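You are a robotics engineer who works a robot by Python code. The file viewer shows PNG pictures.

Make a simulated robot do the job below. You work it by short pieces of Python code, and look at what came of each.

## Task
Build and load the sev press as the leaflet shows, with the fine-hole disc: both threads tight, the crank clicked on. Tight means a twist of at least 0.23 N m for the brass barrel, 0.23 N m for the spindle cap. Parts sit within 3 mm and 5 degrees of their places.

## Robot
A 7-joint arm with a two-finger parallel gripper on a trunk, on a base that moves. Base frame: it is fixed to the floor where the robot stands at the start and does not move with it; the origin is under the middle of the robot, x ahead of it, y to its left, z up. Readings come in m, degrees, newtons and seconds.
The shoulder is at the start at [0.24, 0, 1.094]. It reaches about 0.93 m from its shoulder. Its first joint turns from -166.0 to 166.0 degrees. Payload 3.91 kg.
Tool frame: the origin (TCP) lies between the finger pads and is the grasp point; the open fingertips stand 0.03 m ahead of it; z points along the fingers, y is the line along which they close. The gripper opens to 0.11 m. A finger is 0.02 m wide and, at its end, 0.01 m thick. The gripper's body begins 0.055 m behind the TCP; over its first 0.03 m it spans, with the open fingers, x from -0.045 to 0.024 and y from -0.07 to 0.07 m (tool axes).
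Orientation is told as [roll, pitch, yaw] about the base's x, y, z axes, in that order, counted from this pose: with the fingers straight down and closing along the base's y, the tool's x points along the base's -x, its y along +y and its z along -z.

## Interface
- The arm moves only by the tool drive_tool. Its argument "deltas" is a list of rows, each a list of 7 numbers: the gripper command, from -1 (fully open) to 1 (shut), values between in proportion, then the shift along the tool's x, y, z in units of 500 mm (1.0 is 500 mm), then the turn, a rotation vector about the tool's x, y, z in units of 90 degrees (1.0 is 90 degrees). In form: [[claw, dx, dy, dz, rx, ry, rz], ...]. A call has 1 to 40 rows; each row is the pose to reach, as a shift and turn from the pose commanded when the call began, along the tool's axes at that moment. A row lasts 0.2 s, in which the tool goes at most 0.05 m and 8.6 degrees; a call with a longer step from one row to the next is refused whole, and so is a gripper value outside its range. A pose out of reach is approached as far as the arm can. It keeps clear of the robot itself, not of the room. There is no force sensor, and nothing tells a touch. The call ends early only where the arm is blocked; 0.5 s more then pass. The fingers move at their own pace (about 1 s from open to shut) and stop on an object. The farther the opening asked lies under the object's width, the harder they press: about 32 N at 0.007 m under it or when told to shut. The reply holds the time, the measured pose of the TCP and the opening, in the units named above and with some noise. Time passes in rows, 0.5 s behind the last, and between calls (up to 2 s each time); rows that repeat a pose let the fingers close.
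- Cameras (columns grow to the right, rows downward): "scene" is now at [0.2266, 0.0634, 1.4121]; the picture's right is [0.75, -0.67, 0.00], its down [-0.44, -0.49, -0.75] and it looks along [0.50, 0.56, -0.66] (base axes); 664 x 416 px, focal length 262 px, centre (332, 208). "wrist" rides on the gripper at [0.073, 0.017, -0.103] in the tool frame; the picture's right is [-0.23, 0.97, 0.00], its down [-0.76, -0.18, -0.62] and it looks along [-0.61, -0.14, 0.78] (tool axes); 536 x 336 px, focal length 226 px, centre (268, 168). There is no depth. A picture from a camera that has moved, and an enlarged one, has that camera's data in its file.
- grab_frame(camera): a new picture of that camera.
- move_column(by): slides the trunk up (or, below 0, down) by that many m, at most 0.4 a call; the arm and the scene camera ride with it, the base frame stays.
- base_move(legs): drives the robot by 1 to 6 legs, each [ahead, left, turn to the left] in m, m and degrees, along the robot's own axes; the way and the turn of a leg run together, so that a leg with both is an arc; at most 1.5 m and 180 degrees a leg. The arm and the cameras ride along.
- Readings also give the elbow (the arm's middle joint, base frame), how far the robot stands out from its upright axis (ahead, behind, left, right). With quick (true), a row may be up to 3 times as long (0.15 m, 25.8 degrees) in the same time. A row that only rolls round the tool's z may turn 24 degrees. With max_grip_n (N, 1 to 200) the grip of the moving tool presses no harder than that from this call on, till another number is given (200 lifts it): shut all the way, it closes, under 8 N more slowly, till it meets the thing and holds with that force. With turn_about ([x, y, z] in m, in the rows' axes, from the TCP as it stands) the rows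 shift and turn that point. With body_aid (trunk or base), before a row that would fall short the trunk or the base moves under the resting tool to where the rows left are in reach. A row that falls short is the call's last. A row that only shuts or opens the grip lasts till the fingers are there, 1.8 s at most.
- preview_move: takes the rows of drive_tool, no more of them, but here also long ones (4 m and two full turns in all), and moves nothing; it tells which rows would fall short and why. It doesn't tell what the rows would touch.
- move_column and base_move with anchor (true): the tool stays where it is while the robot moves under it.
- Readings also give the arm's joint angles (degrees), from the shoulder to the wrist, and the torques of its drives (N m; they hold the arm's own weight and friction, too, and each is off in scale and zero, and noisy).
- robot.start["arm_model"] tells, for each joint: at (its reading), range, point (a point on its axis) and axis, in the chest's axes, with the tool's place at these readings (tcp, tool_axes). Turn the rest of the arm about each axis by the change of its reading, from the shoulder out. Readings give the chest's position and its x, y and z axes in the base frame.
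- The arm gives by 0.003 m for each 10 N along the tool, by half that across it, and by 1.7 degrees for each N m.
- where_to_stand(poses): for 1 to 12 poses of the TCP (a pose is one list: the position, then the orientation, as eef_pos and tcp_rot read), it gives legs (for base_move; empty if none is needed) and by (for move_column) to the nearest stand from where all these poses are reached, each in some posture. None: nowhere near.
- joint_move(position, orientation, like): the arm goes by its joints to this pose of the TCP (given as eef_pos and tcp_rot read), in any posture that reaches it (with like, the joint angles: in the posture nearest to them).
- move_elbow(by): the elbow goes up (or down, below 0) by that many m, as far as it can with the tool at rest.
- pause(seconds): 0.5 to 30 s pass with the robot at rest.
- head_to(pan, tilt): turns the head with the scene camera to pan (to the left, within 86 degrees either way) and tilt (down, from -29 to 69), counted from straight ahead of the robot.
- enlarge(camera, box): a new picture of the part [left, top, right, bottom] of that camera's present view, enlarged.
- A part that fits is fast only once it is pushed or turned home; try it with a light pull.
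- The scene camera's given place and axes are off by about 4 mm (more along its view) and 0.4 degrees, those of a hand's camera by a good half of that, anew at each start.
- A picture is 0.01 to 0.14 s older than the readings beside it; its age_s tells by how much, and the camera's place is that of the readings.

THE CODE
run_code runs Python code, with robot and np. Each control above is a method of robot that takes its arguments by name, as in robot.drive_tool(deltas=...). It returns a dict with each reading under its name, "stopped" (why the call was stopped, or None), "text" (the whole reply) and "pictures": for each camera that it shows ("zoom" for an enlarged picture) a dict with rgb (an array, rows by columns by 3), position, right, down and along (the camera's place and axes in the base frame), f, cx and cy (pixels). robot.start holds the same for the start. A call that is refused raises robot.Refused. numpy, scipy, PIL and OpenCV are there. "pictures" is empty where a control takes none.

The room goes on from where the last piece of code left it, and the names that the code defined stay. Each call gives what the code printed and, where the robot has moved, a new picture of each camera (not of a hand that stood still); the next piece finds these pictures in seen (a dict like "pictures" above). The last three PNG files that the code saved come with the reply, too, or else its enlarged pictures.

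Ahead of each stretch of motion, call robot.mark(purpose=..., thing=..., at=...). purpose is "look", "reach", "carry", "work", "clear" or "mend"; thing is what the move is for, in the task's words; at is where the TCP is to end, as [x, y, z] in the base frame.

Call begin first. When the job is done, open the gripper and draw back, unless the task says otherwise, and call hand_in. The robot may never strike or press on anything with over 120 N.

Request:
begin()

```text
The code runs in /workdir/runs/start0.
clock: 0.0
eef_pos: [0.6563, -0.0127, 1.1321]
tcp_rot: [0.0, 0.0, 0.0]
opening: 0.11
joint angles: [56.0, 101.0, -60.4, 107.5, -68.9, 113.9, -121.0]
joint torques: [0.03, 14.86, 8.11, -1.96, -0.04, 0.05, -0.01]
elbow: [0.4611, -0.2731, 1.1799]
trunk travel left (down, up): [-0.609, 0.074]
robot x, y, heading: [0.0004, 0.0022, -0.2]
stands out: [0.706, 0.34, 0.34, 0.345]
chest position: [0.1405, 0.0001, 1.0927]
chest axes: [[1.0, 0.0, 0.0], [0.0, 1.0, 0.0], [0.0, 0.0, 1.0]]
head pan, tilt: [48.2, 41.4]
at 0 s; pictures: scene, wrist
```

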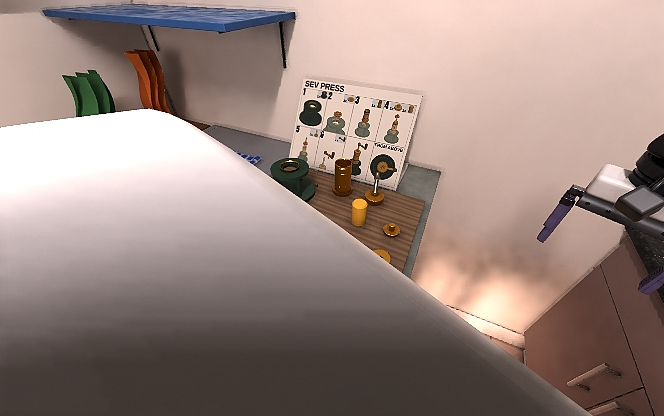

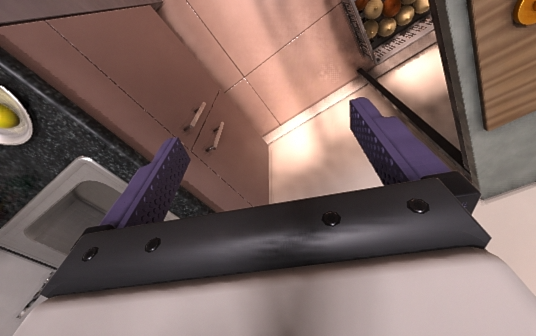

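```python
import json
print({k:v for k,v in robot.start.items() if k not in ('pictures','text')})
print(robot.start['text'])
for k,v in robot.start['pictures'].items():
    print(k,{a:b for a,b in v.items() if a!='rgb'})
r=robot.enlarge(camera='scene', box=[285,70,430,195])
r=robot.enlarge(camera='scene', box=[260,140,440,280])
```

```text
{'stopped': None, 'clock': 0.0, 'eef_pos': [0.6563, -0.0127, 1.1321], 'tcp_rot': [0.0, 0.0, 0.0], 'opening': 0.11, 'joint angles': [56.0, 101.0, -60.4, 107.5, -68.9, 113.9, -121.0], 'joint torques': [0.03, 14.86, 8.11, -1.96, -0.04, 0.05, -0.01], 'elbow': [0.4611, -0.2731, 1.1799], 'trunk travel left (down, up)': [-0.609, 0.074], 'robot x, y, heading': [0.0004, 0.0022, -0.2], 'stands out': [0.706, 0.34, 0.34, 0.345], 'chest position': [0.1405, 0.0001, 1.0927], 'chest axes': [[1.0, 0.0, 0.0], [0.0, 1.0, 0.0], [0.0, 0.0, 1.0]], 'head pan, tilt': [48.2, 41.4], 'arm_model': {'at': [56.01, 101.05, -60.37, 107.54, -68.92, 113.86, -121.01], 'range': [[-164.0, 164.0], [-66.0, 124.0], [-147.0, 147.0], [2.0, 147.0], [-164.0, 164.0], [-115.0, 115.0], [-172.0, 172.0]], 'point': [[0.1, 0.0, 0.1], [0.1, 0.0, 0.0], [0.1593, -0.0879, 0.0207], [0.3211, -0.2731, 0.0861], [0.4009, -0.2042, 0.1444], [0.5163, -0.0124, 0.2435], [0.5163, -0.0123, 0.1735]], 'axis': [[0.0, 0.0, -1.0], [-0.8292, -0.559, 0.0], [0.5486, -0.8138, 0.1917], [-0.5031, -0.1383, 0.8531], [0.4713, 0.7835, 0.4049], [-0.8568, 0.5156, -0.0002], [0.0005, 0.0003, -1.0]], 'slides': [False, False, False, False, False, False, False], 'tcp': [0.5164, -0.0123, 0.0385], 'tool_axes': [[-1.0, 0.0004, -0.0005], [0.0004, 1.0, 0.0003], [0.0005, 0.0003, -1.0]]}}
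clock: 0.0
eef_pos: [0.6563, -0.0127, 1.1321]
tcp_rot: [0.0, 0.0, 0.0]
opening: 0.11
joint angles: [56.0, 101.0, -60.4, 107.5, -68.9, 113.9, -121.0]
joint torques: [0.03, 14.86, 8.11, -1.96, -0.04, 0.05, -0.01]
elbow: [0.4611, -0.2731, 1.1799]
trunk travel left (down, up): [-0.609, 0.074]
robot x, y, heading: [0.0004, 0.0022, -0.2]
stands out: [0.706, 0.34, 0.34, 0.345]
chest position: [0.1405, 0.0001, 1.0927]
chest axes: [[1.0, 0.0, 0.0], [0.0, 1.0, 0.0], [0.0, 0.0, 1.0]]
head pan, tilt: [48.2, 41.4]
scene {'position': array([0.2266, 0.0634, 1.4121]), 'right': array([ 0.746, -0.666,  0.   ]), 'down': array([-0.4408, -0.4938, -0.7496]), 'along': array([ 0.4992,  0.5592, -0.6619]), 'f': 261.7, 'cx': 332.0, 'cy': 208.0, 'age_s': 0.047}
wrist {'position': array([0.5834, 0.0057, 1.2358]), 'right': array([2.268e-01, 9.740e-01, 5.000e-04]), 'down': array([ 0.7611, -0.1776,  0.6238]), 'along': array([ 0.6076, -0.1411, -0.7816]), 'f': 226.0, 'cx': 268.0, 'cy': 168.0, 'age_s': 0.056}
at 0 s; pictures: 002_zoom.png, 003_zoom.png
```

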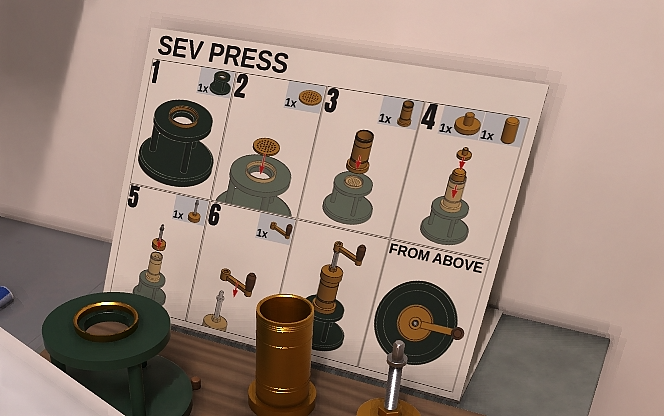

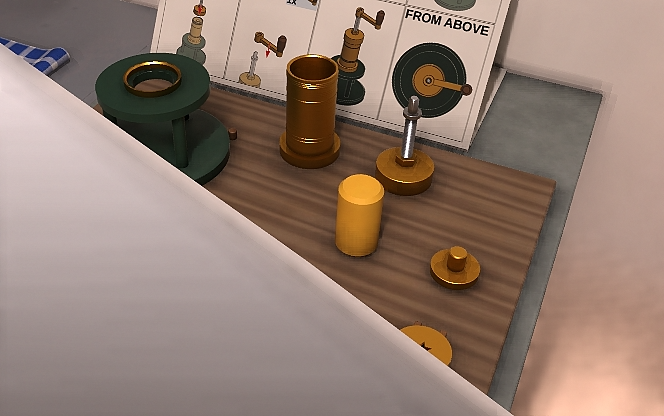

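```python
r=robot.enlarge(camera='scene', box=[295,82,365,135])
r=robot.enlarge(camera='scene', box=[350,88,420,148])
r=robot.enlarge(camera='scene', box=[288,122,378,180])
```

```text
at 0 s; pictures: 004_zoom.png, 005_zoom.png, 006_zoom.png
```

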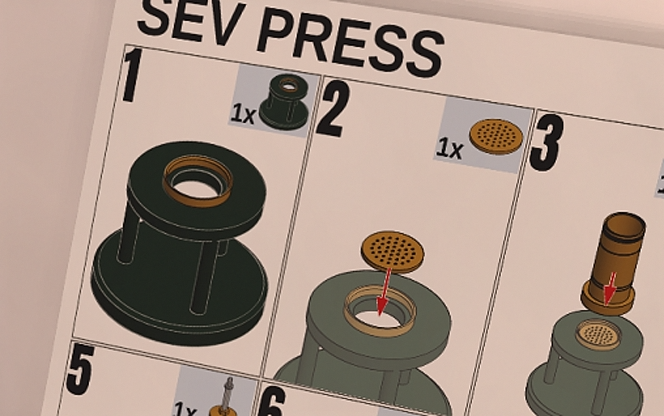

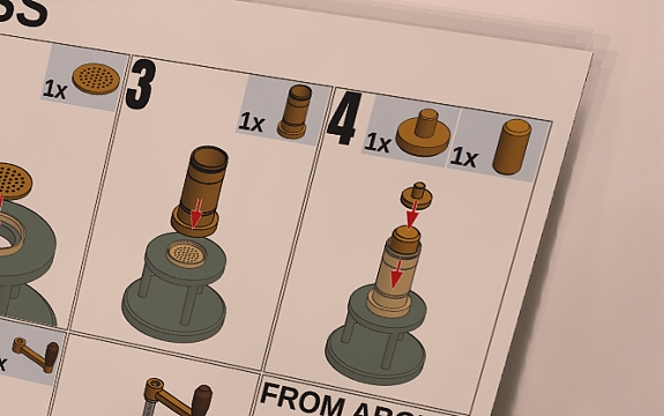

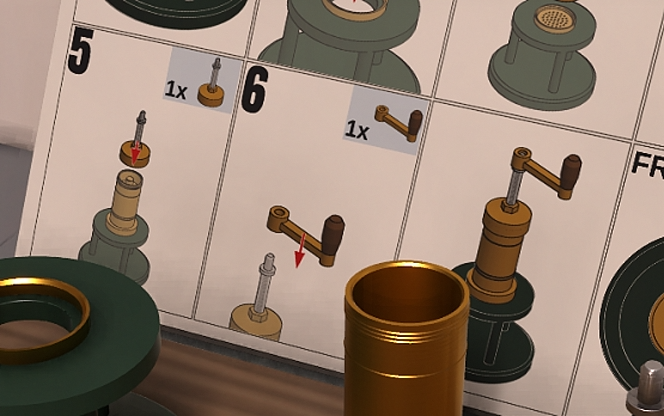

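```python
r=robot.enlarge(camera='wrist', box=[400,0,536,220])
r=robot.enlarge(camera='scene', box=[350,160,460,290])
```

```text
at 0 s; pictures: 007_zoom.png, 008_zoom.png
```

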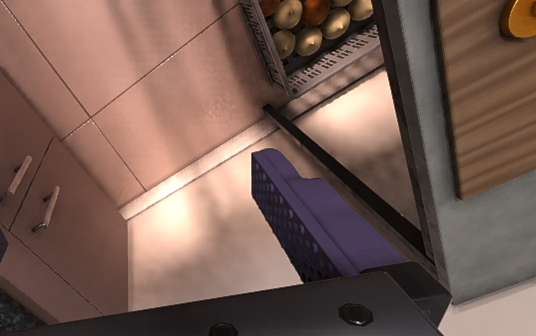

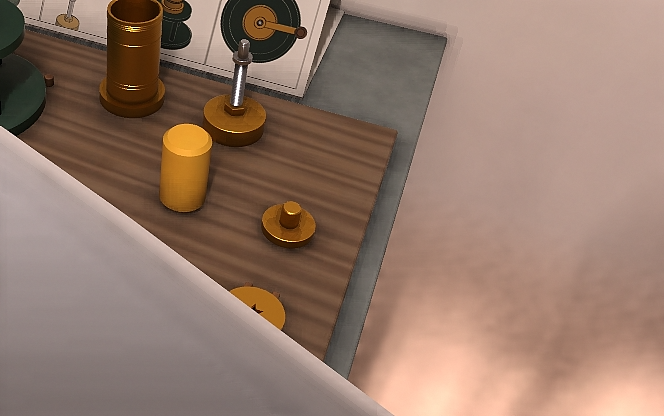

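```python
import numpy as np, cv2
from PIL import Image
from scipy.spatial.transform import Rotation as Rot
np.set_printoptions(precision=4, suppress=True)
def ray(p,u,v):
    d=np.array(p['along'])+np.array(p['right'])*(u-p['cx'])/p['f']+np.array(p['down'])*(v-p['cy'])/p['f']
    return np.array(p['position']), d/np.linalg.norm(d)
def atz(p,u,v,z):
    o,d=ray(p,u,v); return o+d*(z-o[2])/d[2]
def tri(*rays):
    A=np.zeros((3,3));b=np.zeros(3)
    for o,d in rays:
        M=np.eye(3)-np.outer(d,d);A+=M;b+=M@o
    x=np.linalg.solve(A,b)
    return x,[float(np.linalg.norm(np.cross(x-o,d))) for o,d in rays]
def proj(p,X):
    X=np.atleast_2d(X)-np.array(p['position'])
    z=X@np.array(p['along'])
    return np.stack([p['cx']+p['f']*(X@np.array(p['right']))/z,p['cy']+p['f']*(X@np.array(p['down']))/z],1)
S0=robot.start['pictures']['scene'];W0=robot.start['pictures']['wrist']
zs=robot.enlarge(camera='scene', box=[350,160,460,290])['pictures']['zoom']
zw=robot.enlarge(camera='wrist', box=[400,0,536,220])['pictures']['zoom']
print(tri(ray(zs,397,131),ray(zw,460,199)))
print(tri(ray(zs,446,37),ray(zw,452,303)))
for uv in [(397,131),(446,37),(352,375),(326,358),(345,14),(304,97),(30,33),(258,312),(288,228),(182,195),(132,97),(235,127)]:
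    print(uv, atz(zs,*uv,0.85))
```

```text
(array([0.8636, 0.3376, 0.8839]), [0.0019523146608076177, 0.0019523146608077277])
(array([1.0746, 0.4059, 0.8669]), [0.0016186741142764412, 0.0016186741142761685])
(397, 131) [0.9073 0.3569 0.85  ]
(446, 37) [1.1039 0.4178 0.85  ]
(352, 375) [0.6243 0.2118 0.85  ]
(326, 358) [0.622  0.2348 0.85  ]
(345, 14) [1.056  0.5297 0.85  ]
(304, 97) [0.8815 0.458  0.85  ]
(30, 33) [0.7357 0.7582 0.85  ]
(258, 312) [0.6169 0.3004 0.85  ]
(288, 228) [0.7119 0.3447 0.85  ]
(182, 195) [0.6704 0.44   0.85  ]
(132, 97) [0.7406 0.5838 0.85  ]
(235, 127) [0.7859 0.4741 0.85  ]
at 0 s; pictures: 009_zoom.png, 010_zoom.png
```

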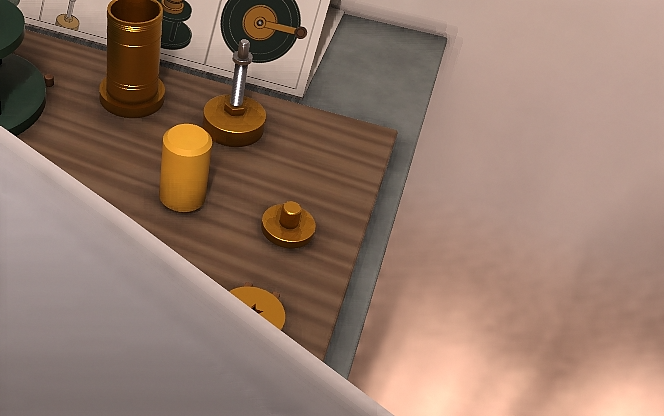

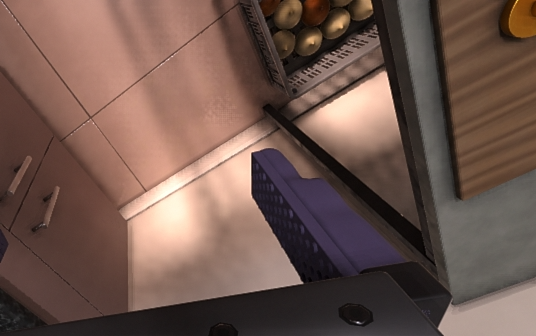

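```python
robot.mark(purpose='look', thing='table with the sev press parts', at=[0.6563,-0.0127,1.1321])
r=robot.head_to(pan=22, tilt=55)
print(r['text'])
p=robot.grab_frame(camera='scene')['pictures']['scene']
print({a:b for a,b in p.items() if a!='rgb'})
```

```text
clock: 1.3
eef_pos: [0.6563, -0.0127, 1.1321]
tcp_rot: [0.0, 0.0, 0.0]
opening: 0.11
joint angles: [56.0, 101.1, -60.4, 107.5, -68.9, 113.9, -121.0]
joint torques: [0.04, 14.85, 8.36, -2.18, -0.04, 0.04, -0.05]
elbow: [0.4611, -0.2731, 1.1799]
trunk travel left (down, up): [-0.609, 0.074]
robot x, y, heading: [0.0004, 0.0022, -0.2]
stands out: [0.706, 0.34, 0.34, 0.345]
chest position: [0.1405, 0.0001, 1.0927]
chest axes: [[1.0, 0.0, 0.0], [0.0, 1.0, 0.0], [0.0, 0.0, 1.0]]
head pan, tilt: [22.0, 55.0]
{'position': array([0.2375, 0.0273, 1.3933]), 'right': array([ 0.3743, -0.9273,  0.    ]), 'down': array([-0.76  , -0.3068, -0.5729]), 'along': array([ 0.5312,  0.2144, -0.8196]), 'f': 261.7, 'cx': 332.0, 'cy': 208.0, 'age_s': 0.027}
at 1 s; pictures: scene, wrist
```

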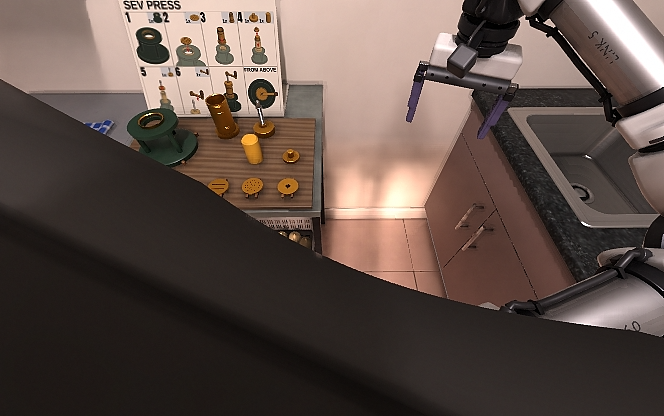

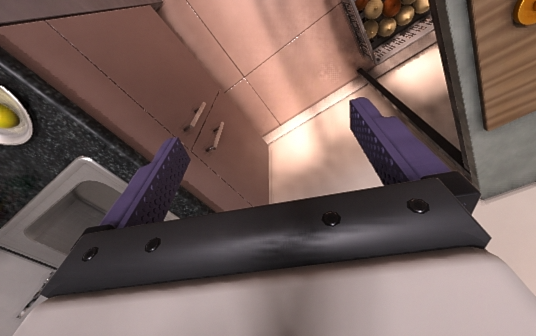

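```python
S1=p
z1=robot.enlarge(camera='scene', box=[120,85,335,220])['pictures']['zoom']
z2=robot.enlarge(camera='scene', box=[195,160,315,225])['pictures']['zoom']
for n,uv,z in [('tabFR',(321,211),0.868),('tabF',(245,212),0.868),('boardFR',(312,207),0.883),('boardBR',(315,119),0.883),('star',(288,186),0.895),('fine',(252,186),0.895),('slot',(218,186),0.895),('stand',(168,146),0.895),('barrel',(228,131),0.89),('cap',(264,129),0.89),('dough',(255,159),0.883),('piston',(291,156),0.89),('sinkcorner',(472,92),0.9),('sinkedge',(577,285),0.9)]:
    print(n, atz(S1,*uv,z))
```

```text
tabFR [0.5597 0.1862 0.868 ]
tabF [0.4881 0.3558 0.868 ]
boardFR [0.5531 0.2061 0.883 ]
boardBR [0.8626 0.3368 0.883 ]
star [0.5812 0.2832 0.895 ]
fine [0.548  0.3656 0.895 ]
slot [0.5166 0.4434 0.895 ]
stand [0.5848 0.6599 0.895 ]
barrel [0.706  0.5477 0.89  ]
cap [0.7538 0.4538 0.89  ]
dough [0.6411 0.4175 0.883 ]
piston [0.6822 0.3273 0.89  ]
sinkcorner [ 1.1692 -0.0997  0.9   ]
sinkedge [ 0.566  -0.3441  0.9   ]
at 1 s; pictures: 014_zoom.png, 015_zoom.png
```

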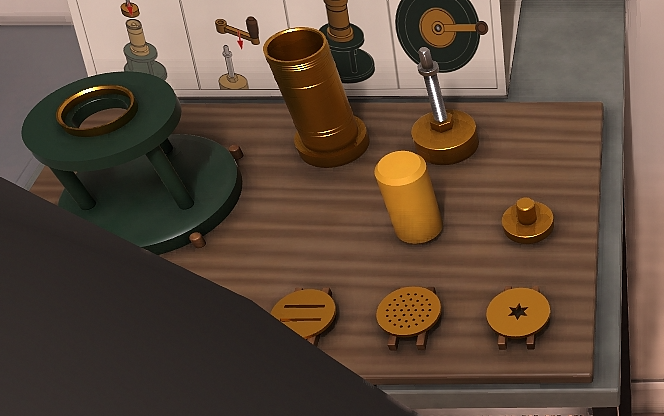

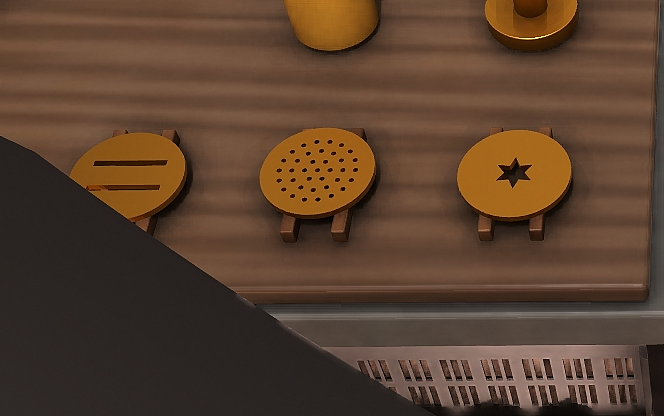

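```python
th=np.radians(23.0)
U=np.array([np.cos(th),np.sin(th),0]);V=np.array([-np.sin(th),np.cos(th),0]);Z=np.array([0,0,1.0])
goal=0.14*U+0.28*V
h=th/2
al=np.array([[np.cos(h),np.sin(h)],[-np.sin(h),np.cos(h)]])@goal[:2]/(np.sin(h)/h)
print(goal,al)
robot.mark(purpose='reach', thing='sev press parts on the board', at=list(goal+0.656*U-0.013*V+1.132*Z))
r=robot.base_move(legs=[[float(al[0]),float(al[1]),23.0]])
print(r['text'])
r=robot.head_to(pan=0, tilt=50)
print(r['text'])
```

```text
[0.0195 0.3124 0.    ] [0.0819 0.3043]
clock: 4.4
eef_pos: [0.6249, 0.5617, 1.1328]
tcp_rot: [-0.1, 0.1, 23.3]
opening: 0.11
joint angles: [56.0, 101.1, -60.4, 107.5, -68.9, 113.9, -121.0]
joint torques: [0.23, 14.34, 8.51, -2.08, -0.01, -0.03, -0.06]
elbow: [0.5488, 0.2447, 1.1798]
trunk travel left (down, up): [-0.609, 0.074]
robot x, y, heading: [0.0156, 0.3138, 23.4]
stands out: [0.706, 0.34, 0.34, 0.345]
chest position: [0.1463, 0.3689, 1.0937]
chest axes: [[0.9179, 0.3968, 0.0002], [-0.3968, 0.9179, 0.0003], [0.0, -0.0004, 1.0]]
head pan, tilt: [22.0, 55.0]
clock: 5.6
eef_pos: [0.6244, 0.563, 1.1333]
tcp_rot: [-0.1, 0.1, 23.4]
opening: 0.11
joint angles: [56.0, 101.0, -60.4, 107.5, -68.9, 113.9, -121.0]
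joint torques: [0.15, 15.11, 8.3, -2.16, -0.02, 0.05, -0.05]
elbow: [0.5498, 0.2436, 1.1804]
trunk travel left (down, up): [-0.609, 0.074]
robot x, y, heading: [0.0155, 0.3142, 23.4]
stands out: [0.706, 0.34, 0.34, 0.345]
chest position: [0.1462, 0.3693, 1.0943]
chest axes: [[0.9178, 0.3971, 0.0], [-0.3971, 0.9178, 0.0], [0.0, 0.0, 1.0]]
head pan, tilt: [0.1, 50.1]
at 6 s; pictures: scene, wrist
```

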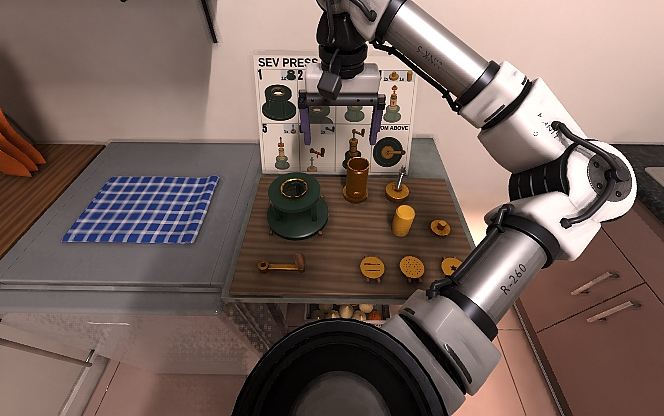

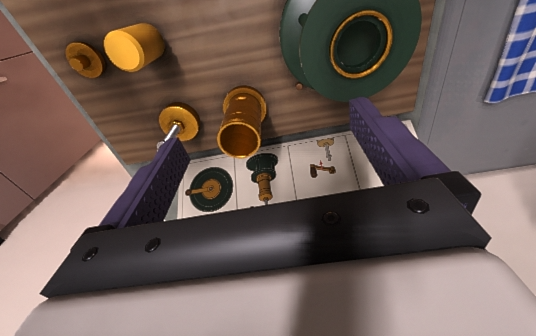

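```python
for i in range(4):
    r=robot.grab_frame(camera='scene'); p=r['pictures']['scene']
    print(p['position'],p['right'],p['along'], [k for k in r.keys()] if i==0 else '')
for i in range(4):
    r=robot.grab_frame(camera='wrist'); p=r['pictures']['wrist']
    print(p['position'],p['right'],p['along'])
S2={}
S2['stand']=robot.enlarge(camera='scene', box=[242,172,352,241])['pictures']['zoom']
S2['barrel']=robot.enlarge(camera='scene', box=[325,150,435,219])['pictures']['zoom']
S2['crank']=robot.enlarge(camera='scene', box=[235,230,345,299])['pictures']['zoom']
print({a:b for a,b in S2['stand'].items() if a!='rgb'})
```

```text
[0.2454 0.4121 1.3998] [ 0.399 -0.917  0.   ] [ 0.5882  0.2559 -0.7672] ['stopped', 'text', 'taken', 'pictures']
[0.2454 0.4121 1.3998] [ 0.399 -0.917  0.   ] [ 0.5882  0.2559 -0.7672] 
[0.2454 0.4121 1.3998] [ 0.399 -0.917  0.   ] [ 0.5882  0.2559 -0.7672] 
[0.2454 0.4121 1.3998] [ 0.399 -0.917  0.   ] [ 0.5882  0.2559 -0.7672] 
[0.5514 0.5497 1.2358] [-0.1781  0.984   0.001 ] [ 0.6142  0.112  -0.7812]
[0.5514 0.5497 1.2358] [-0.1781  0.984   0.001 ] [ 0.6142  0.112  -0.7812]
[0.5514 0.5497 1.2358] [-0.1781  0.984   0.001 ] [ 0.6142  0.112  -0.7812]
[0.5514 0.5497 1.2358] [-0.1781  0.984   0.001 ] [ 0.6142  0.112  -0.7812]
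{'position': array([0.2454, 0.4121, 1.3998]), 'right': array([ 0.399, -0.917,  0.   ]), 'down': array([-0.7035, -0.3061, -0.6414]), 'along': array([ 0.5882,  0.2559, -0.7672]), 'f': 1577.9, 'cx': 543.0, 'cy': 217.0, 'age_s': 0.024}
at 6 s; pictures: 027_zoom.png, 028_zoom.png, 029_zoom.png
```

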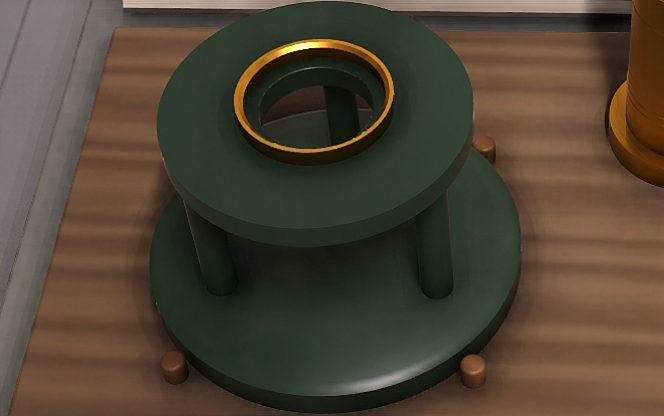

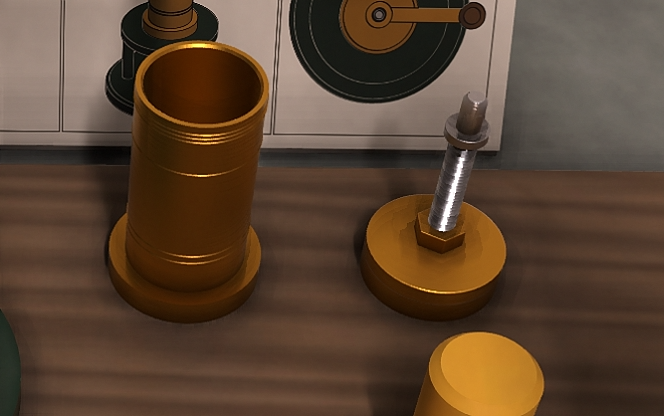

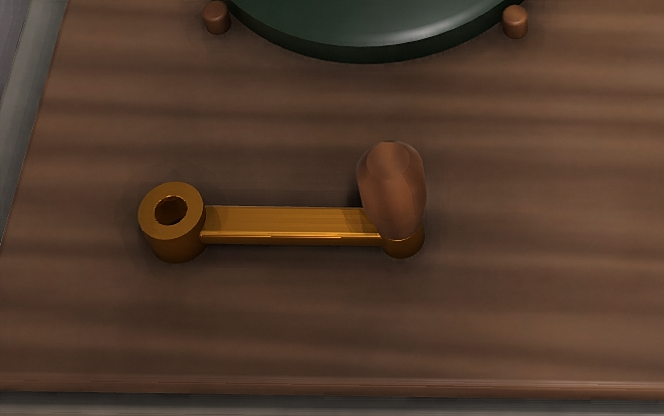

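```python
S2['discs']=robot.enlarge(camera='scene', box=[352,232,462,301])['pictures']['zoom']
S2['dough']=robot.enlarge(camera='scene', box=[365,185,475,254])['pictures']['zoom']
S2['leaf']=robot.enlarge(camera='scene', box=[300,110,410,179])['pictures']['zoom']
S2['full']=robot.grab_frame(camera='scene')['pictures']['scene']
```

```text
at 6 s; pictures: 030_zoom.png, 031_zoom.png, 032_zoom.png
```

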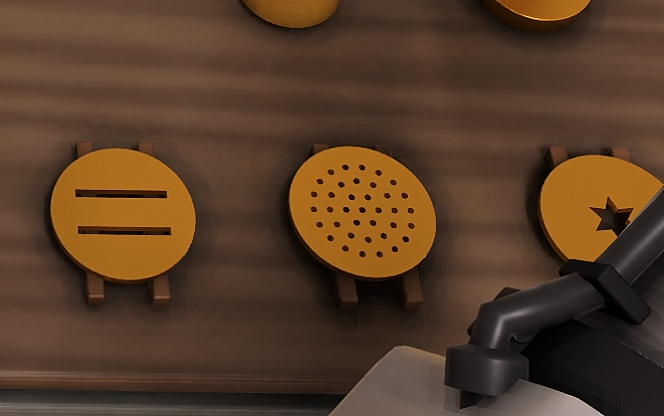

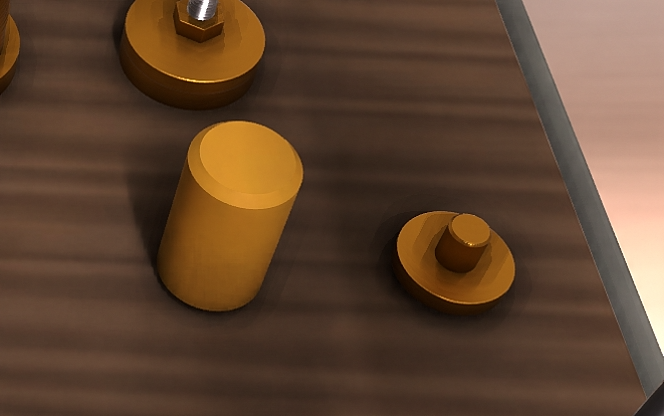

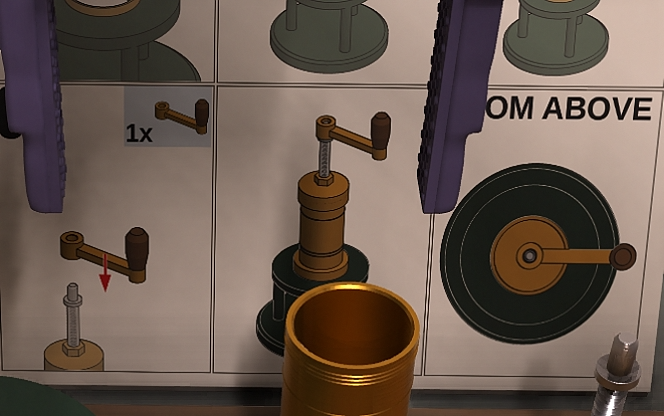

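```python
W2={}
W2['full']=robot.grab_frame(camera='wrist')['pictures']['wrist']
W2['stand']=robot.enlarge(camera='wrist', box=[270,0,440,106])['pictures']['zoom']
W2['barrel']=robot.enlarge(camera='wrist', box=[150,80,280,162])['pictures']['zoom']
W2['dough']=robot.enlarge(camera='wrist', box=[55,15,175,90])['pictures']['zoom']
```

```text
at 6 s; pictures: 035_zoom.png, 036_zoom.png, 037_zoom.png
```

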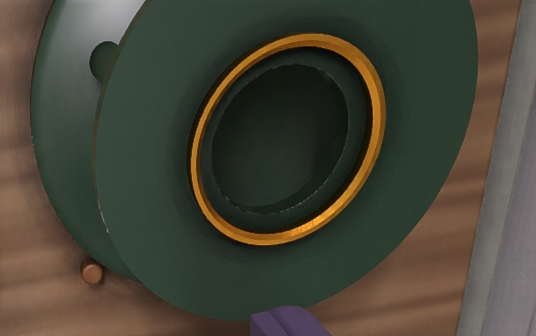

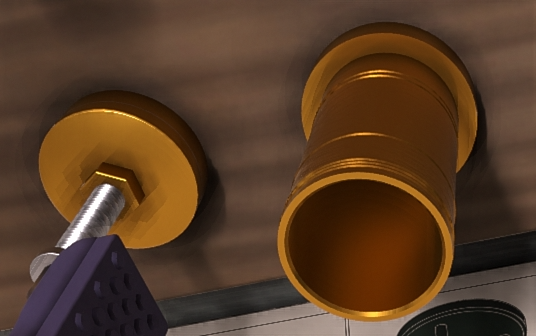

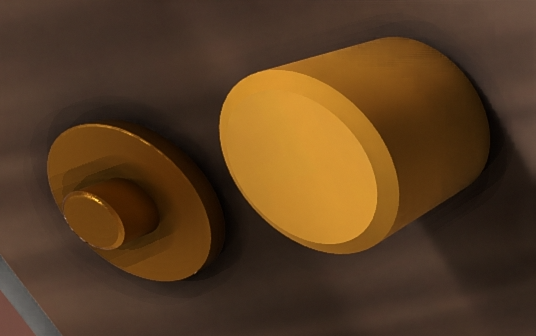

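```python
from scipy.optimize import least_squares
from scipy.ndimage import map_coordinates, gaussian_filter
init={}
for n,(a,ua),(b,ub) in [('ring',('stand',(314,96)),('stand',(288,139))),('barrel',('barrel',(202,85)),('barrel',(366,246))),('cap',('barrel',(436,243)),('barrel',(118,179))),('dough',('dough',(248,158)),('dough',(299,165))),('knob',('dough',(470,230)),('dough',(93,221))),('piston',('dough',(456,258)),('dough',(129,202)))]:
    x,e=tri(ray(S2[a],*ua),ray(W2[b],*ub)); init[n]=x; print(n,x,e)
def circ(c,r,ang):
    return np.array(c)[None,:3]+r*np.stack([np.cos(ang),np.sin(ang),0*ang],1)
def overlay(p,circles,name,pts=None,scale=2):
    im=cv2.resize(p['rgb'],None,fx=scale,fy=scale,interpolation=cv2.INTER_CUBIC).copy()
    for c in circles:
        uv=proj(p,circ(c[:3],c[3],np.linspace(0,2*np.pi,120)))
        for u,v in uv:
            cv2.circle(im,(int(round((u)*scale*16-8)),int(round((v)*scale*16-8))),14,(0,255,255),-1,cv2.LINE_AA,4)
    if pts is not None:
        for u,v in pts: cv2.circle(im,(int(round(u*scale*16-8)),int(round(v*scale*16-8))),18,(255,0,0),-1,cv2.LINE_AA,4)
    if name: Image.fromarray(im).save(name)
    return im
def rad(p,c,u,v): return np.linalg.norm(atz(p,u,v,c[2])-c)
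print('ring',rad(S2['stand'],init['ring'],234,100),rad(S2['stand'],init['ring'],394,90))
print('barrel',rad(S2['barrel'],init['barrel'],134,88),rad(S2['barrel'],init['barrel'],270,85))
print('cap',rad(S2['barrel'],init['cap'],366,238),rad(S2['barrel'],init['cap'],506,248))
print('dough',rad(S2['dough'],init['dough'],200,153),rad(S2['dough'],init['dough'],297,165))
print('piston',rad(S2['dough'],init['piston'],397,248),rad(S2['dough'],init['piston'],515,266))
print('knob',rad(S2['dough'],init['knob'],449,228),rad(S2['dough'],init['knob'],491,232))
```

```text
ring [0.5772 0.646  0.992 ] [0.0002869643000916212, 0.0002869643000918084]
barrel [0.7    0.5418 0.9991] [0.001099989784380062, 0.0010999897843798532]
cap [0.7387 0.4432 0.9162] [0.0017557573368612194, 0.0017557573368614248]
dough [0.6312 0.4072 0.9695] [0.001266823379811272, 0.0012668233798114278]
knob [0.6701 0.3223 0.9252] [0.0017030419134812843, 0.0017030419134813149]
piston [0.6691 0.3221 0.9084] [0.0015352295209349134, 0.0015352295209351064]
ring 0.02889303842850791 0.02850389984441869
barrel 0.027415414762105513 0.025130762572935044
cap 0.031006447998837696 0.027723047923919577
dough 0.017843275457463337 0.015858597751400385
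piston 0.02326595850389856 0.020431619715287425
knob 0.00939418625769543 0.006236250166453607
at 6 s; pictures: none, as the robot has not moved
```

```python
def edges(p,c,w=6,arc=None,n=120,sign=0,thr=2.0,sig=0.8):
    """edge points near projected circle c=(x,y,z,r). sign=+1: brighter outside, -1: brighter inside, 0: colour gradient"""
    a=np.linspace(0,2*np.pi,n,endpoint=False) if arc is None else np.concatenate([np.radians(np.linspace(a0,a1,max(4,int(n*abs(a1-a0)/360)))) for a0,a1 in arc])
    uv=proj(p,circ(c[:3],c[3],a)); uv2=proj(p,circ(c[:3],c[3],a+1e-3)); cc=proj(p,np.array(c[:3]))[0]
    t=uv2-uv; t/=np.linalg.norm(t,axis=1)[:,None]; nn=np.stack([t[:,1],-t[:,0]],1)
    nn*=np.sign(((uv-cc)*nn).sum(1))[:,None]
    im=gaussian_filter(p['rgb'].astype(float),(sig,sig,0))
    s=np.arange(-w,w+0.01,0.25); out=[];H,Wd=im.shape[:2]
    for q,m,tt in zip(uv,nn,t):
        if not(3<q[0]<Wd-3 and 3<q[1]<H-3): continue
        pr=0
        for k in (-1,0,1):
            xy=q[None]+s[:,None]*m[None]+k*tt[None]-0.5
            pr=pr+np.stack([map_coordinates(im[...,ch],[xy[:,1],xy[:,0]],order=1,mode='nearest') for ch in range(3)],1)/3
        g=np.gradient(gaussian_filter(pr,(2,0)),0.25,axis=0)
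        gg=np.linalg.norm(g,axis=1) if sign==0 else sign*g.sum(1)/1.7
        i=int(np.argmax(gg))
        if i==0 or i==len(s)-1 or gg[i]<thr: continue
        d=(gg[i-1]-gg[i+1])/(2*(gg[i-1]-2*gg[i]+gg[i+1])+1e-9)
        out.append(q+(s[i]+0.25*d)*m)
    return np.array(out).reshape(-1,2)
def backz(p,pts,z):
    d=np.array(p['along'])[None]+np.outer((pts[:,0]-p['cx'])/p['f'],p['right'])+np.outer((pts[:,1]-p['cy'])/p['f'],p['down'])
    o=np.array(p['position']); return o+d*((z-o[2])/d[:,2])[:,None]
def cres(p,pts,c):
    X=backz(p,pts,c[2]); return np.linalg.norm(X[:,:2]-np.array(c[:2]),axis=1)-c[3]
def fit1(p,c,ws=(8,4,2.5),fixr=False,**kw):
    c=np.array(c,float)
    for w in ws:
        pts=edges(p,c,w=w,**kw)
        if fixr: f=lambda x: cres(p,pts,[x[0],x[1],x[2],c[3]])*1000; x0=c[:3]
        else: f=lambda x: cres(p,pts,[x[0],x[1],c[2],x[2]])*1000; x0=c[[0,1,3]]
        s=least_squares(f,x0,loss='cauchy',f_scale=0.15,x_scale=1e-3)
        if fixr: c[:3]=s.x
        else: c[[0,1,3]]=s.x
    rs=cres(p,pts,c); ok=np.abs(rs)<max(0.00025,2.5*np.median(np.abs(rs)))
    return c,pts[ok],float(np.std(rs[ok])*1000)
def sheet(ims,name,cols=2):
    h=max(i.shape[0] for i in ims);w=max(i.shape[1] for i in ims)
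    rows=(len(ims)+cols-1)//cols
    S=np.zeros((rows*h,cols*w,3),np.uint8)
    for k,i in enumerate(ims): S[(k//cols)*h:(k//cols)*h+i.shape[0],(k%cols)*w:(k%cols)*w+i.shape[1]]=i
    Image.fromarray(S).save(name)
OBS=[]  # (name, camera kind, picture, pts)
def c_at(p,u,v,z,r): 
    return np.r_[atz(p,u,v,z),r]
jobs=[('ring','S',S2['stand'],(314,95),0.992,0.0287,dict(sign=-1)),('ring','W',W2['stand'],(288,139),0.992,0.0287,dict(sign=-1)),
('plate','S',S2['stand'],(315,107),0.985,0.058,dict()),('plate','W',W2['stand'],(288,130),0.985,0.058,dict()),
('barrel','S',S2['barrel'],(202,85),0.999,0.0262,dict(sign=-1)),('barrel','W',W2['barrel'],(366,244),0.999,0.0262,dict(sign=-1)),
('cap','S',S2['barrel'],(436,243),0.916,0.0295,dict(sign=-1)),('cap','W',W2['barrel'],(118,178),0.916,0.0295,dict(sign=-1)),
('piston','S',S2['dough'],(456,257),0.908,0.022,dict(sign=-1)),('piston','W',W2['dough'],(129,202),0.908,0.022,dict(sign=-1)),
('dough','S',S2['dough'],(248,158),0.9695,0.0168,dict(sign=-1)),('dough','W',W2['dough'],(299,165),0.9695,0.0168,dict(sign=-1))]
ims=[]
for n,k,p,uv,z,r_,kw in jobs:
    c,pts,sd=fit1(p,c_at(p,*uv,z,r_),**kw); print(n,k,c,len(pts),round(sd,3))
    OBS.append((n,k,p,pts)); ims.append(overlay(p,[],None,pts,scale=1))
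sheet(ims[:6],'a.png');sheet(ims[6:],'b.png')
```

```text
ring S [0.5781 0.6468 0.992  0.0286] 118 0.064
ring W [0.5797 0.6463 0.992  0.0289] 120 0.029
plate S [0.5781 0.6469 0.985  0.0572] 101 0.105
plate W [0.5798 0.6463 0.985  0.0577] 77 0.054
barrel S [0.7002 0.5429 0.999  0.0256] 83 0.066
barrel W [0.7028 0.541  0.999  0.0261] 88 0.045
cap S [0.7372 0.4442 0.916  0.0292] 112 0.063
cap W [0.7419 0.4421 0.916  0.0296] 108 0.064
piston S [0.6684 0.3233 0.908  0.0218] 108 0.064
piston W [0.6716 0.3205 0.908  0.022 ] 116 0.062
dough S [0.6303 0.4082 0.9695 0.0167] 81 0.065
dough W [0.6331 0.4061 0.9695 0.0173] 70 0.12
at 6 s; pictures: a.png, b.png
```

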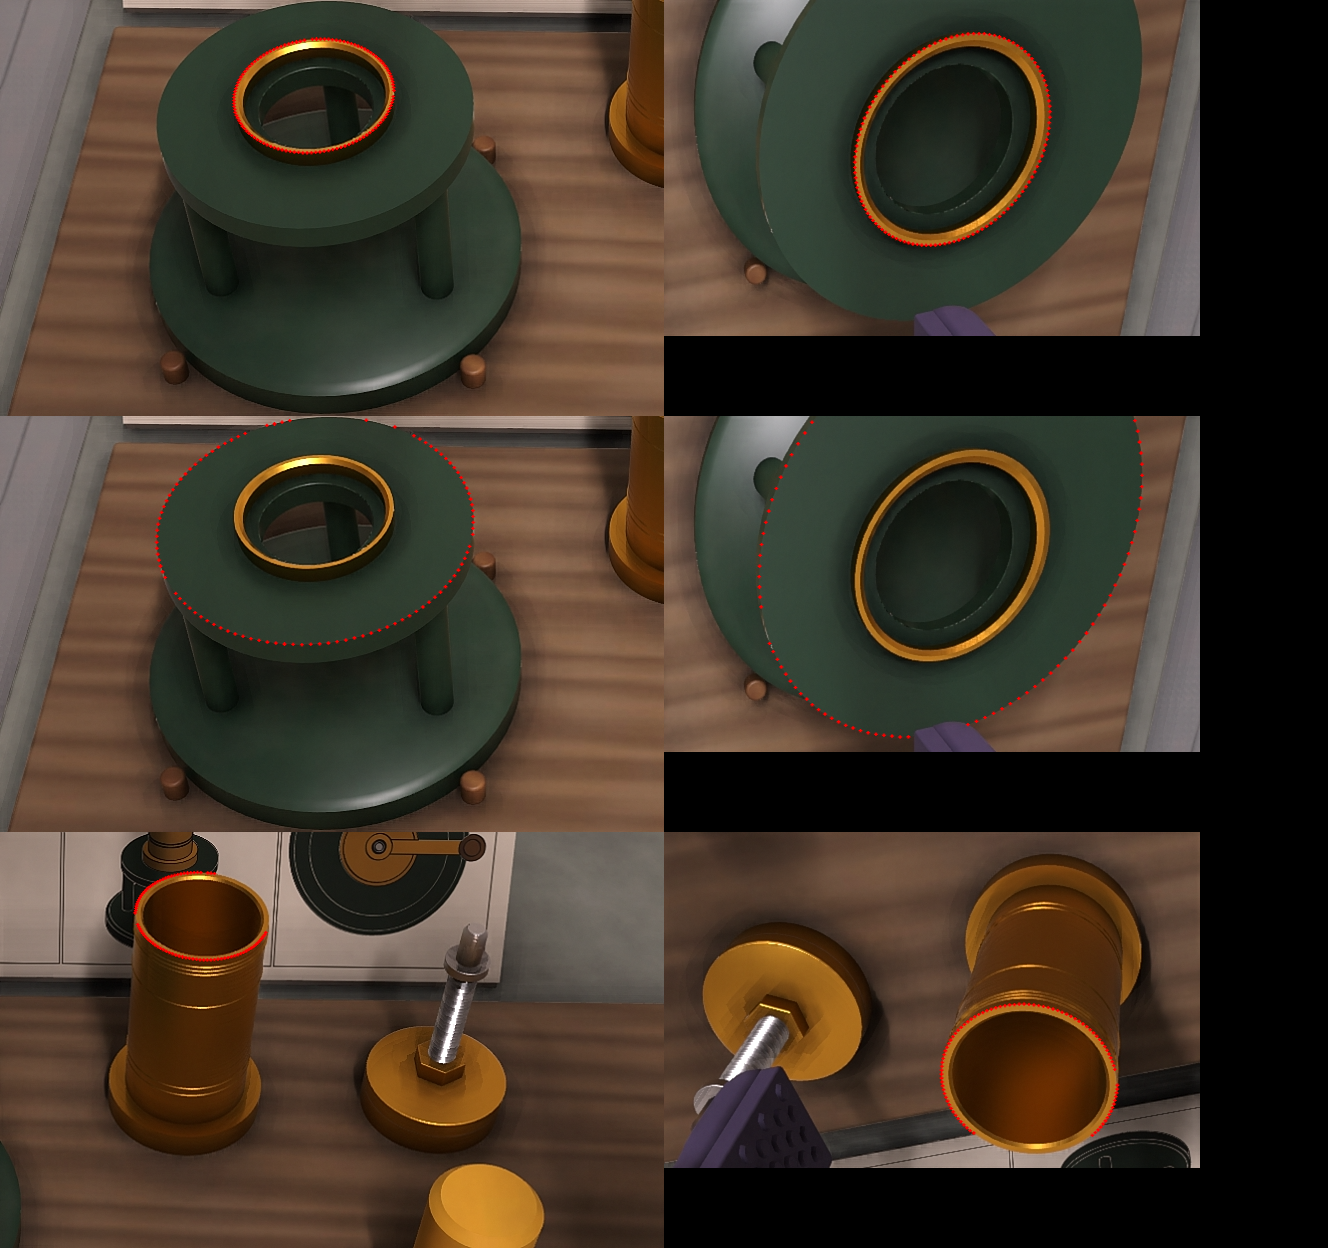

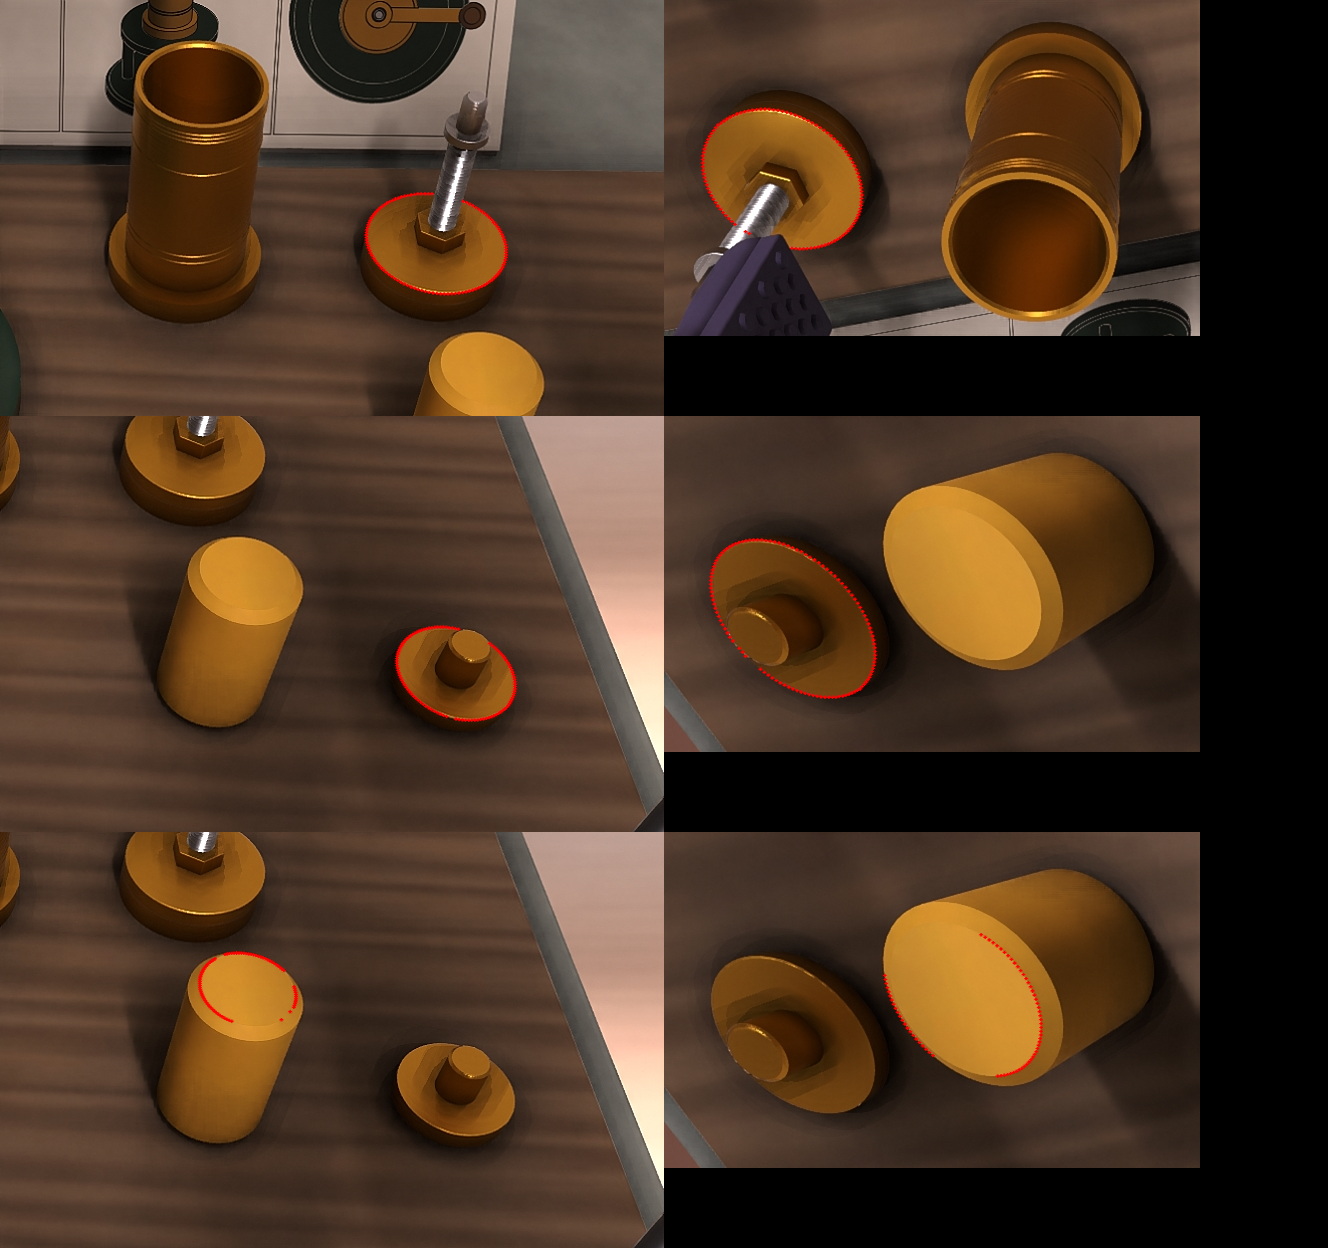

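```python
def corr(p,d,e=None):
    """apply camera-frame offset d (3 m,3 rad) and optional world-frame shot noise e"""
    R=np.stack([p['right'],p['down'],p['along']],1).astype(float)
    u_,_,vt=np.linalg.svd(R);R=u_@vt
    pos=np.array(p['position'])+R@d[:3]; R=R@Rot.from_rotvec(d[3:6]).as_matrix()
    if e is not None:
        pos=pos+e[:3]; R=Rot.from_rotvec(e[3:6]).as_matrix()@R
    q=dict(p); q.update(position=pos,right=R[:,0],down=R[:,1],along=R[:,2]); return q
CAL={'S':np.zeros(6),'W':np.zeros(6)}
C={'ring':np.array([0.578,0.6465,0.992,0.0288]),'plate':np.array([0.578,0.6465,0.985,0.0575]),'barrel':np.array([0.701,0.542,0.999,0.026]),'cap':np.array([0.739,0.443,0.916,0.0294]),'piston':np.array([0.67,0.322,0.908,0.022]),'dough':np.array([0.631,0.407,0.9695,0.017])}
PT=[]  # point observations: (name,kind,picture,uv)
P={}
def key(k,p): return (k,)+tuple(np.round(p['position'],4))+tuple(np.round(p['along'],4))
SHOT={}
def BA(extra=None,verbose=True,sp=0.0004,sr=0.0012):
    names=sorted({o[0] for o in OBS}); pn=sorted({o[0] for o in PT})
    shots=sorted({key(o[1],o[2]) for o in OBS+PT})
    x0=np.concatenate([CAL['S'],CAL['W']]+[C[n] for n in names]+[P[n] for n in pn]+[SHOT.get(s,np.zeros(6)) for s in shots])
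    i0=12;i1=i0+4*len(names);i2=i1+3*len(pn)
    def un(x): return {'S':x[:6],'W':x[6:12]},{n:x[i0+4*i:i0+4*i+4] for i,n in enumerate(names)},{n:x[i1+3*i:i1+3*i+3] for i,n in enumerate(pn)},{s:x[i2+6*i:i2+6*i+6] for i,s in enumerate(shots)}
    def f(x):
        cal,cs,ps,sh=un(x); R=[cal['S']/np.array([.003,.003,.005,.006,.006,.006]),cal['W']/np.array([.0017,.0017,.003,.0035,.0035,.0035])]
        for s in shots: R.append(sh[s]/np.array([sp]*3+[sr]*3))
        for n,k,p,pts in OBS:
            q=corr(p,cal[k],sh[key(k,p)]); pts=pts[::max(1,len(pts)//30)]
            R.append(cres(q,pts,cs[n])/0.00012*np.sqrt(5/len(pts)))
        for n,k,p,uv in PT:
            q=corr(p,cal[k],sh[key(k,p)]); o,d=ray(q,*uv); R.append(np.cross(ps[n]-o,d)/0.0003)
        if extra: R.append(extra(cal,cs,ps,sh))
        return np.concatenate(R)
    s=least_squares(f,x0,x_scale=1e-3,loss='soft_l1',f_scale=2.0)
    cal,cs,ps,sh=un(s.x); CAL.update(cal);C.update(cs);P.update(ps);SHOT.update(sh)
    sd=np.sqrt(np.diag(np.linalg.pinv(s.jac.T@s.jac))); cal_s,cs_s,ps_s,_=un(sd)
    if verbose:
        print('cost',round(s.cost,1))
        for k in 'SW': print(k,cal[k][:3]*1000,np.degrees(cal[k][3:]),'+-',np.round(cal_s[k][:3]*1000,1))
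        for n in names: print(n,cs[n],'+-',np.round(cs_s[n]*1000,1))
        for n in pn: print(n,ps[n],'+-',np.round(ps_s[n]*1000,1))
    return s
def cp(k,p): return corr(p,CAL[k],SHOT.get(key(k,p)))
OBS=[o for o in OBS if o[0]!='dough']
s=BA()
F={}
F['wl']=robot.enlarge(camera='wrist', box=[120,120,210,210])['pictures']['zoom']
F['wr']=robot.enlarge(camera='wrist', box=[330,85,420,175])['pictures']['zoom']
F['s']=robot.enlarge(camera='scene', box=[285,85,395,154])['pictures']['zoom']
```

```text
cost 6.9
S [-1.0908 -0.0974  0.694 ] [0.1993 0.2336 0.0067] +- [1.9 2.2 4.3]
W [-0.3546  0.0305 -0.0904] [ 0.197   0.1164 -0.0103] +- [1.5 1.6 2.8]
barrel [0.6987 0.5412 1.0037 0.0255] +- [3.8 1.8 4.5 0.4]
cap [0.7389 0.4433 0.9183 0.0293] +- [4.4 2.1 5.6 0.4]
piston [0.6696 0.3228 0.9105 0.0218] +- [3.6 3.3 5.7 0.3]
plate [0.5782 0.6448 0.9888 0.0568] +- [2.6 2.4 4.6 0.8]
ring [0.5782 0.6448 0.9957 0.0285] +- [2.6 2.4 4.5 0.4]
at 6 s; pictures: 038_zoom.png, 039_zoom.png, 040_zoom.png
```

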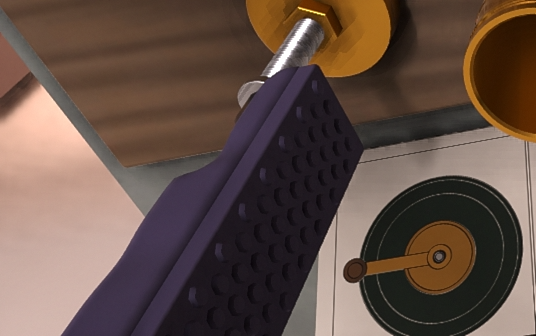

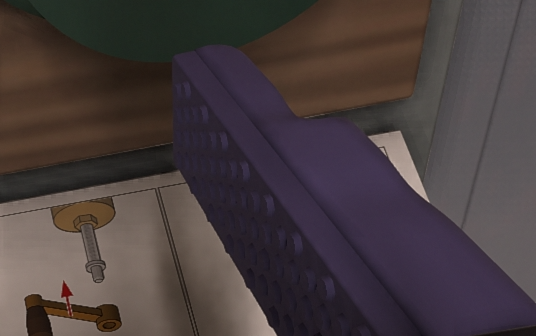

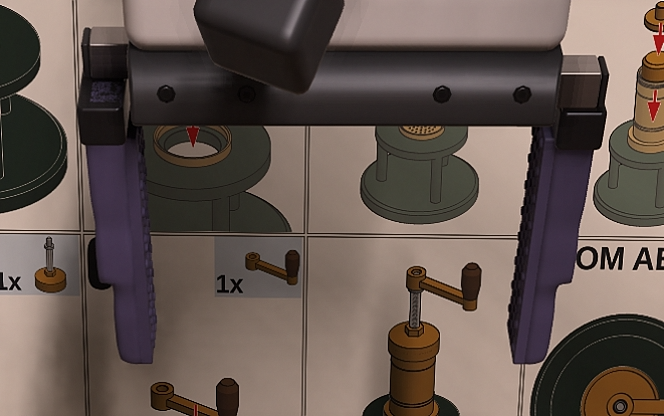

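```python
R0=np.diag([-1.,1,-1])
def RT(rpy): return Rot.from_euler('xyz',rpy,degrees=True).as_matrix()@R0
def rpy(R): return Rot.from_matrix(R@R0).as_euler('xyz',degrees=True)
# exact wrist mount from the start picture and its nominal place
def camR(p):
    R=np.stack([p['right'],p['down'],p['along']],1).astype(float); u_,_,vt=np.linalg.svd(R); return u_@vt
last=dict(eef_pos=[0.6244,0.563,1.1333],tcp_rot=[-0.1,0.1,23.4])
for p,e,ro in [(W0,[0.6563,-0.0127,1.1321],[0,0,0]),(W2['full'],last['eef_pos'],last['tcp_rot'])]:
    Rt=RT(ro); print(Rt.T@(p['position']-np.array(e)), (Rt.T@camR(p)).T.ravel())
Rt=RT(last['tcp_rot']);pt=np.array(last['eef_pos'])
for nm,y in (('wl',-0.055),('wr',0.055)):
    print(nm,proj(F[nm],pt+(Rt@np.array([[0.01,y,0.03],[-0.01,y,0.03]]).T).T).round(1).tolist())
print('s',proj(F['s'],pt+(Rt@np.array([[0.01,0.055,0.03],[-0.01,0.055,0.03],[0.01,-0.055,0.03],[-0.01,-0.055,0.03]]).T).T).round(1).tolist())
def crop(p,box,sc=4):
    return cv2.resize(p['rgb'][box[1]:box[3],box[0]:box[2]],None,fx=sc,fy=sc,interpolation=cv2.INTER_CUBIC)
def gam(im,g=0.6): return (255*(im/255.)**g).astype(np.uint8)
sheet([gam(crop(F['wl'],(260,50,400,180))),gam(crop(F['wr'],(140,40,280,190))),gam(crop(F['s'],(90,260,200,380))),gam(crop(F['s'],(480,260,590,380)))],'a.png')
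```

```text
[ 0.0729  0.0184 -0.1037] [-0.2268  0.9739 -0.0005 -0.7611 -0.1776 -0.6238 -0.6076 -0.1411  0.7816]
[ 0.0725  0.0166 -0.1024] [-0.2273  0.9738 -0.0031 -0.7595 -0.1793 -0.6253 -0.6095 -0.1398  0.7804]
wl [[340.7, 53.7], [387.4, 141.4]]
wr [[186.0, 47.8], [185.8, 155.9]]
s [[146.1, 365.8], [149.8, 326.8], [505.8, 365.7], [500.2, 326.7]]
at 6 s; pictures: a.png
```

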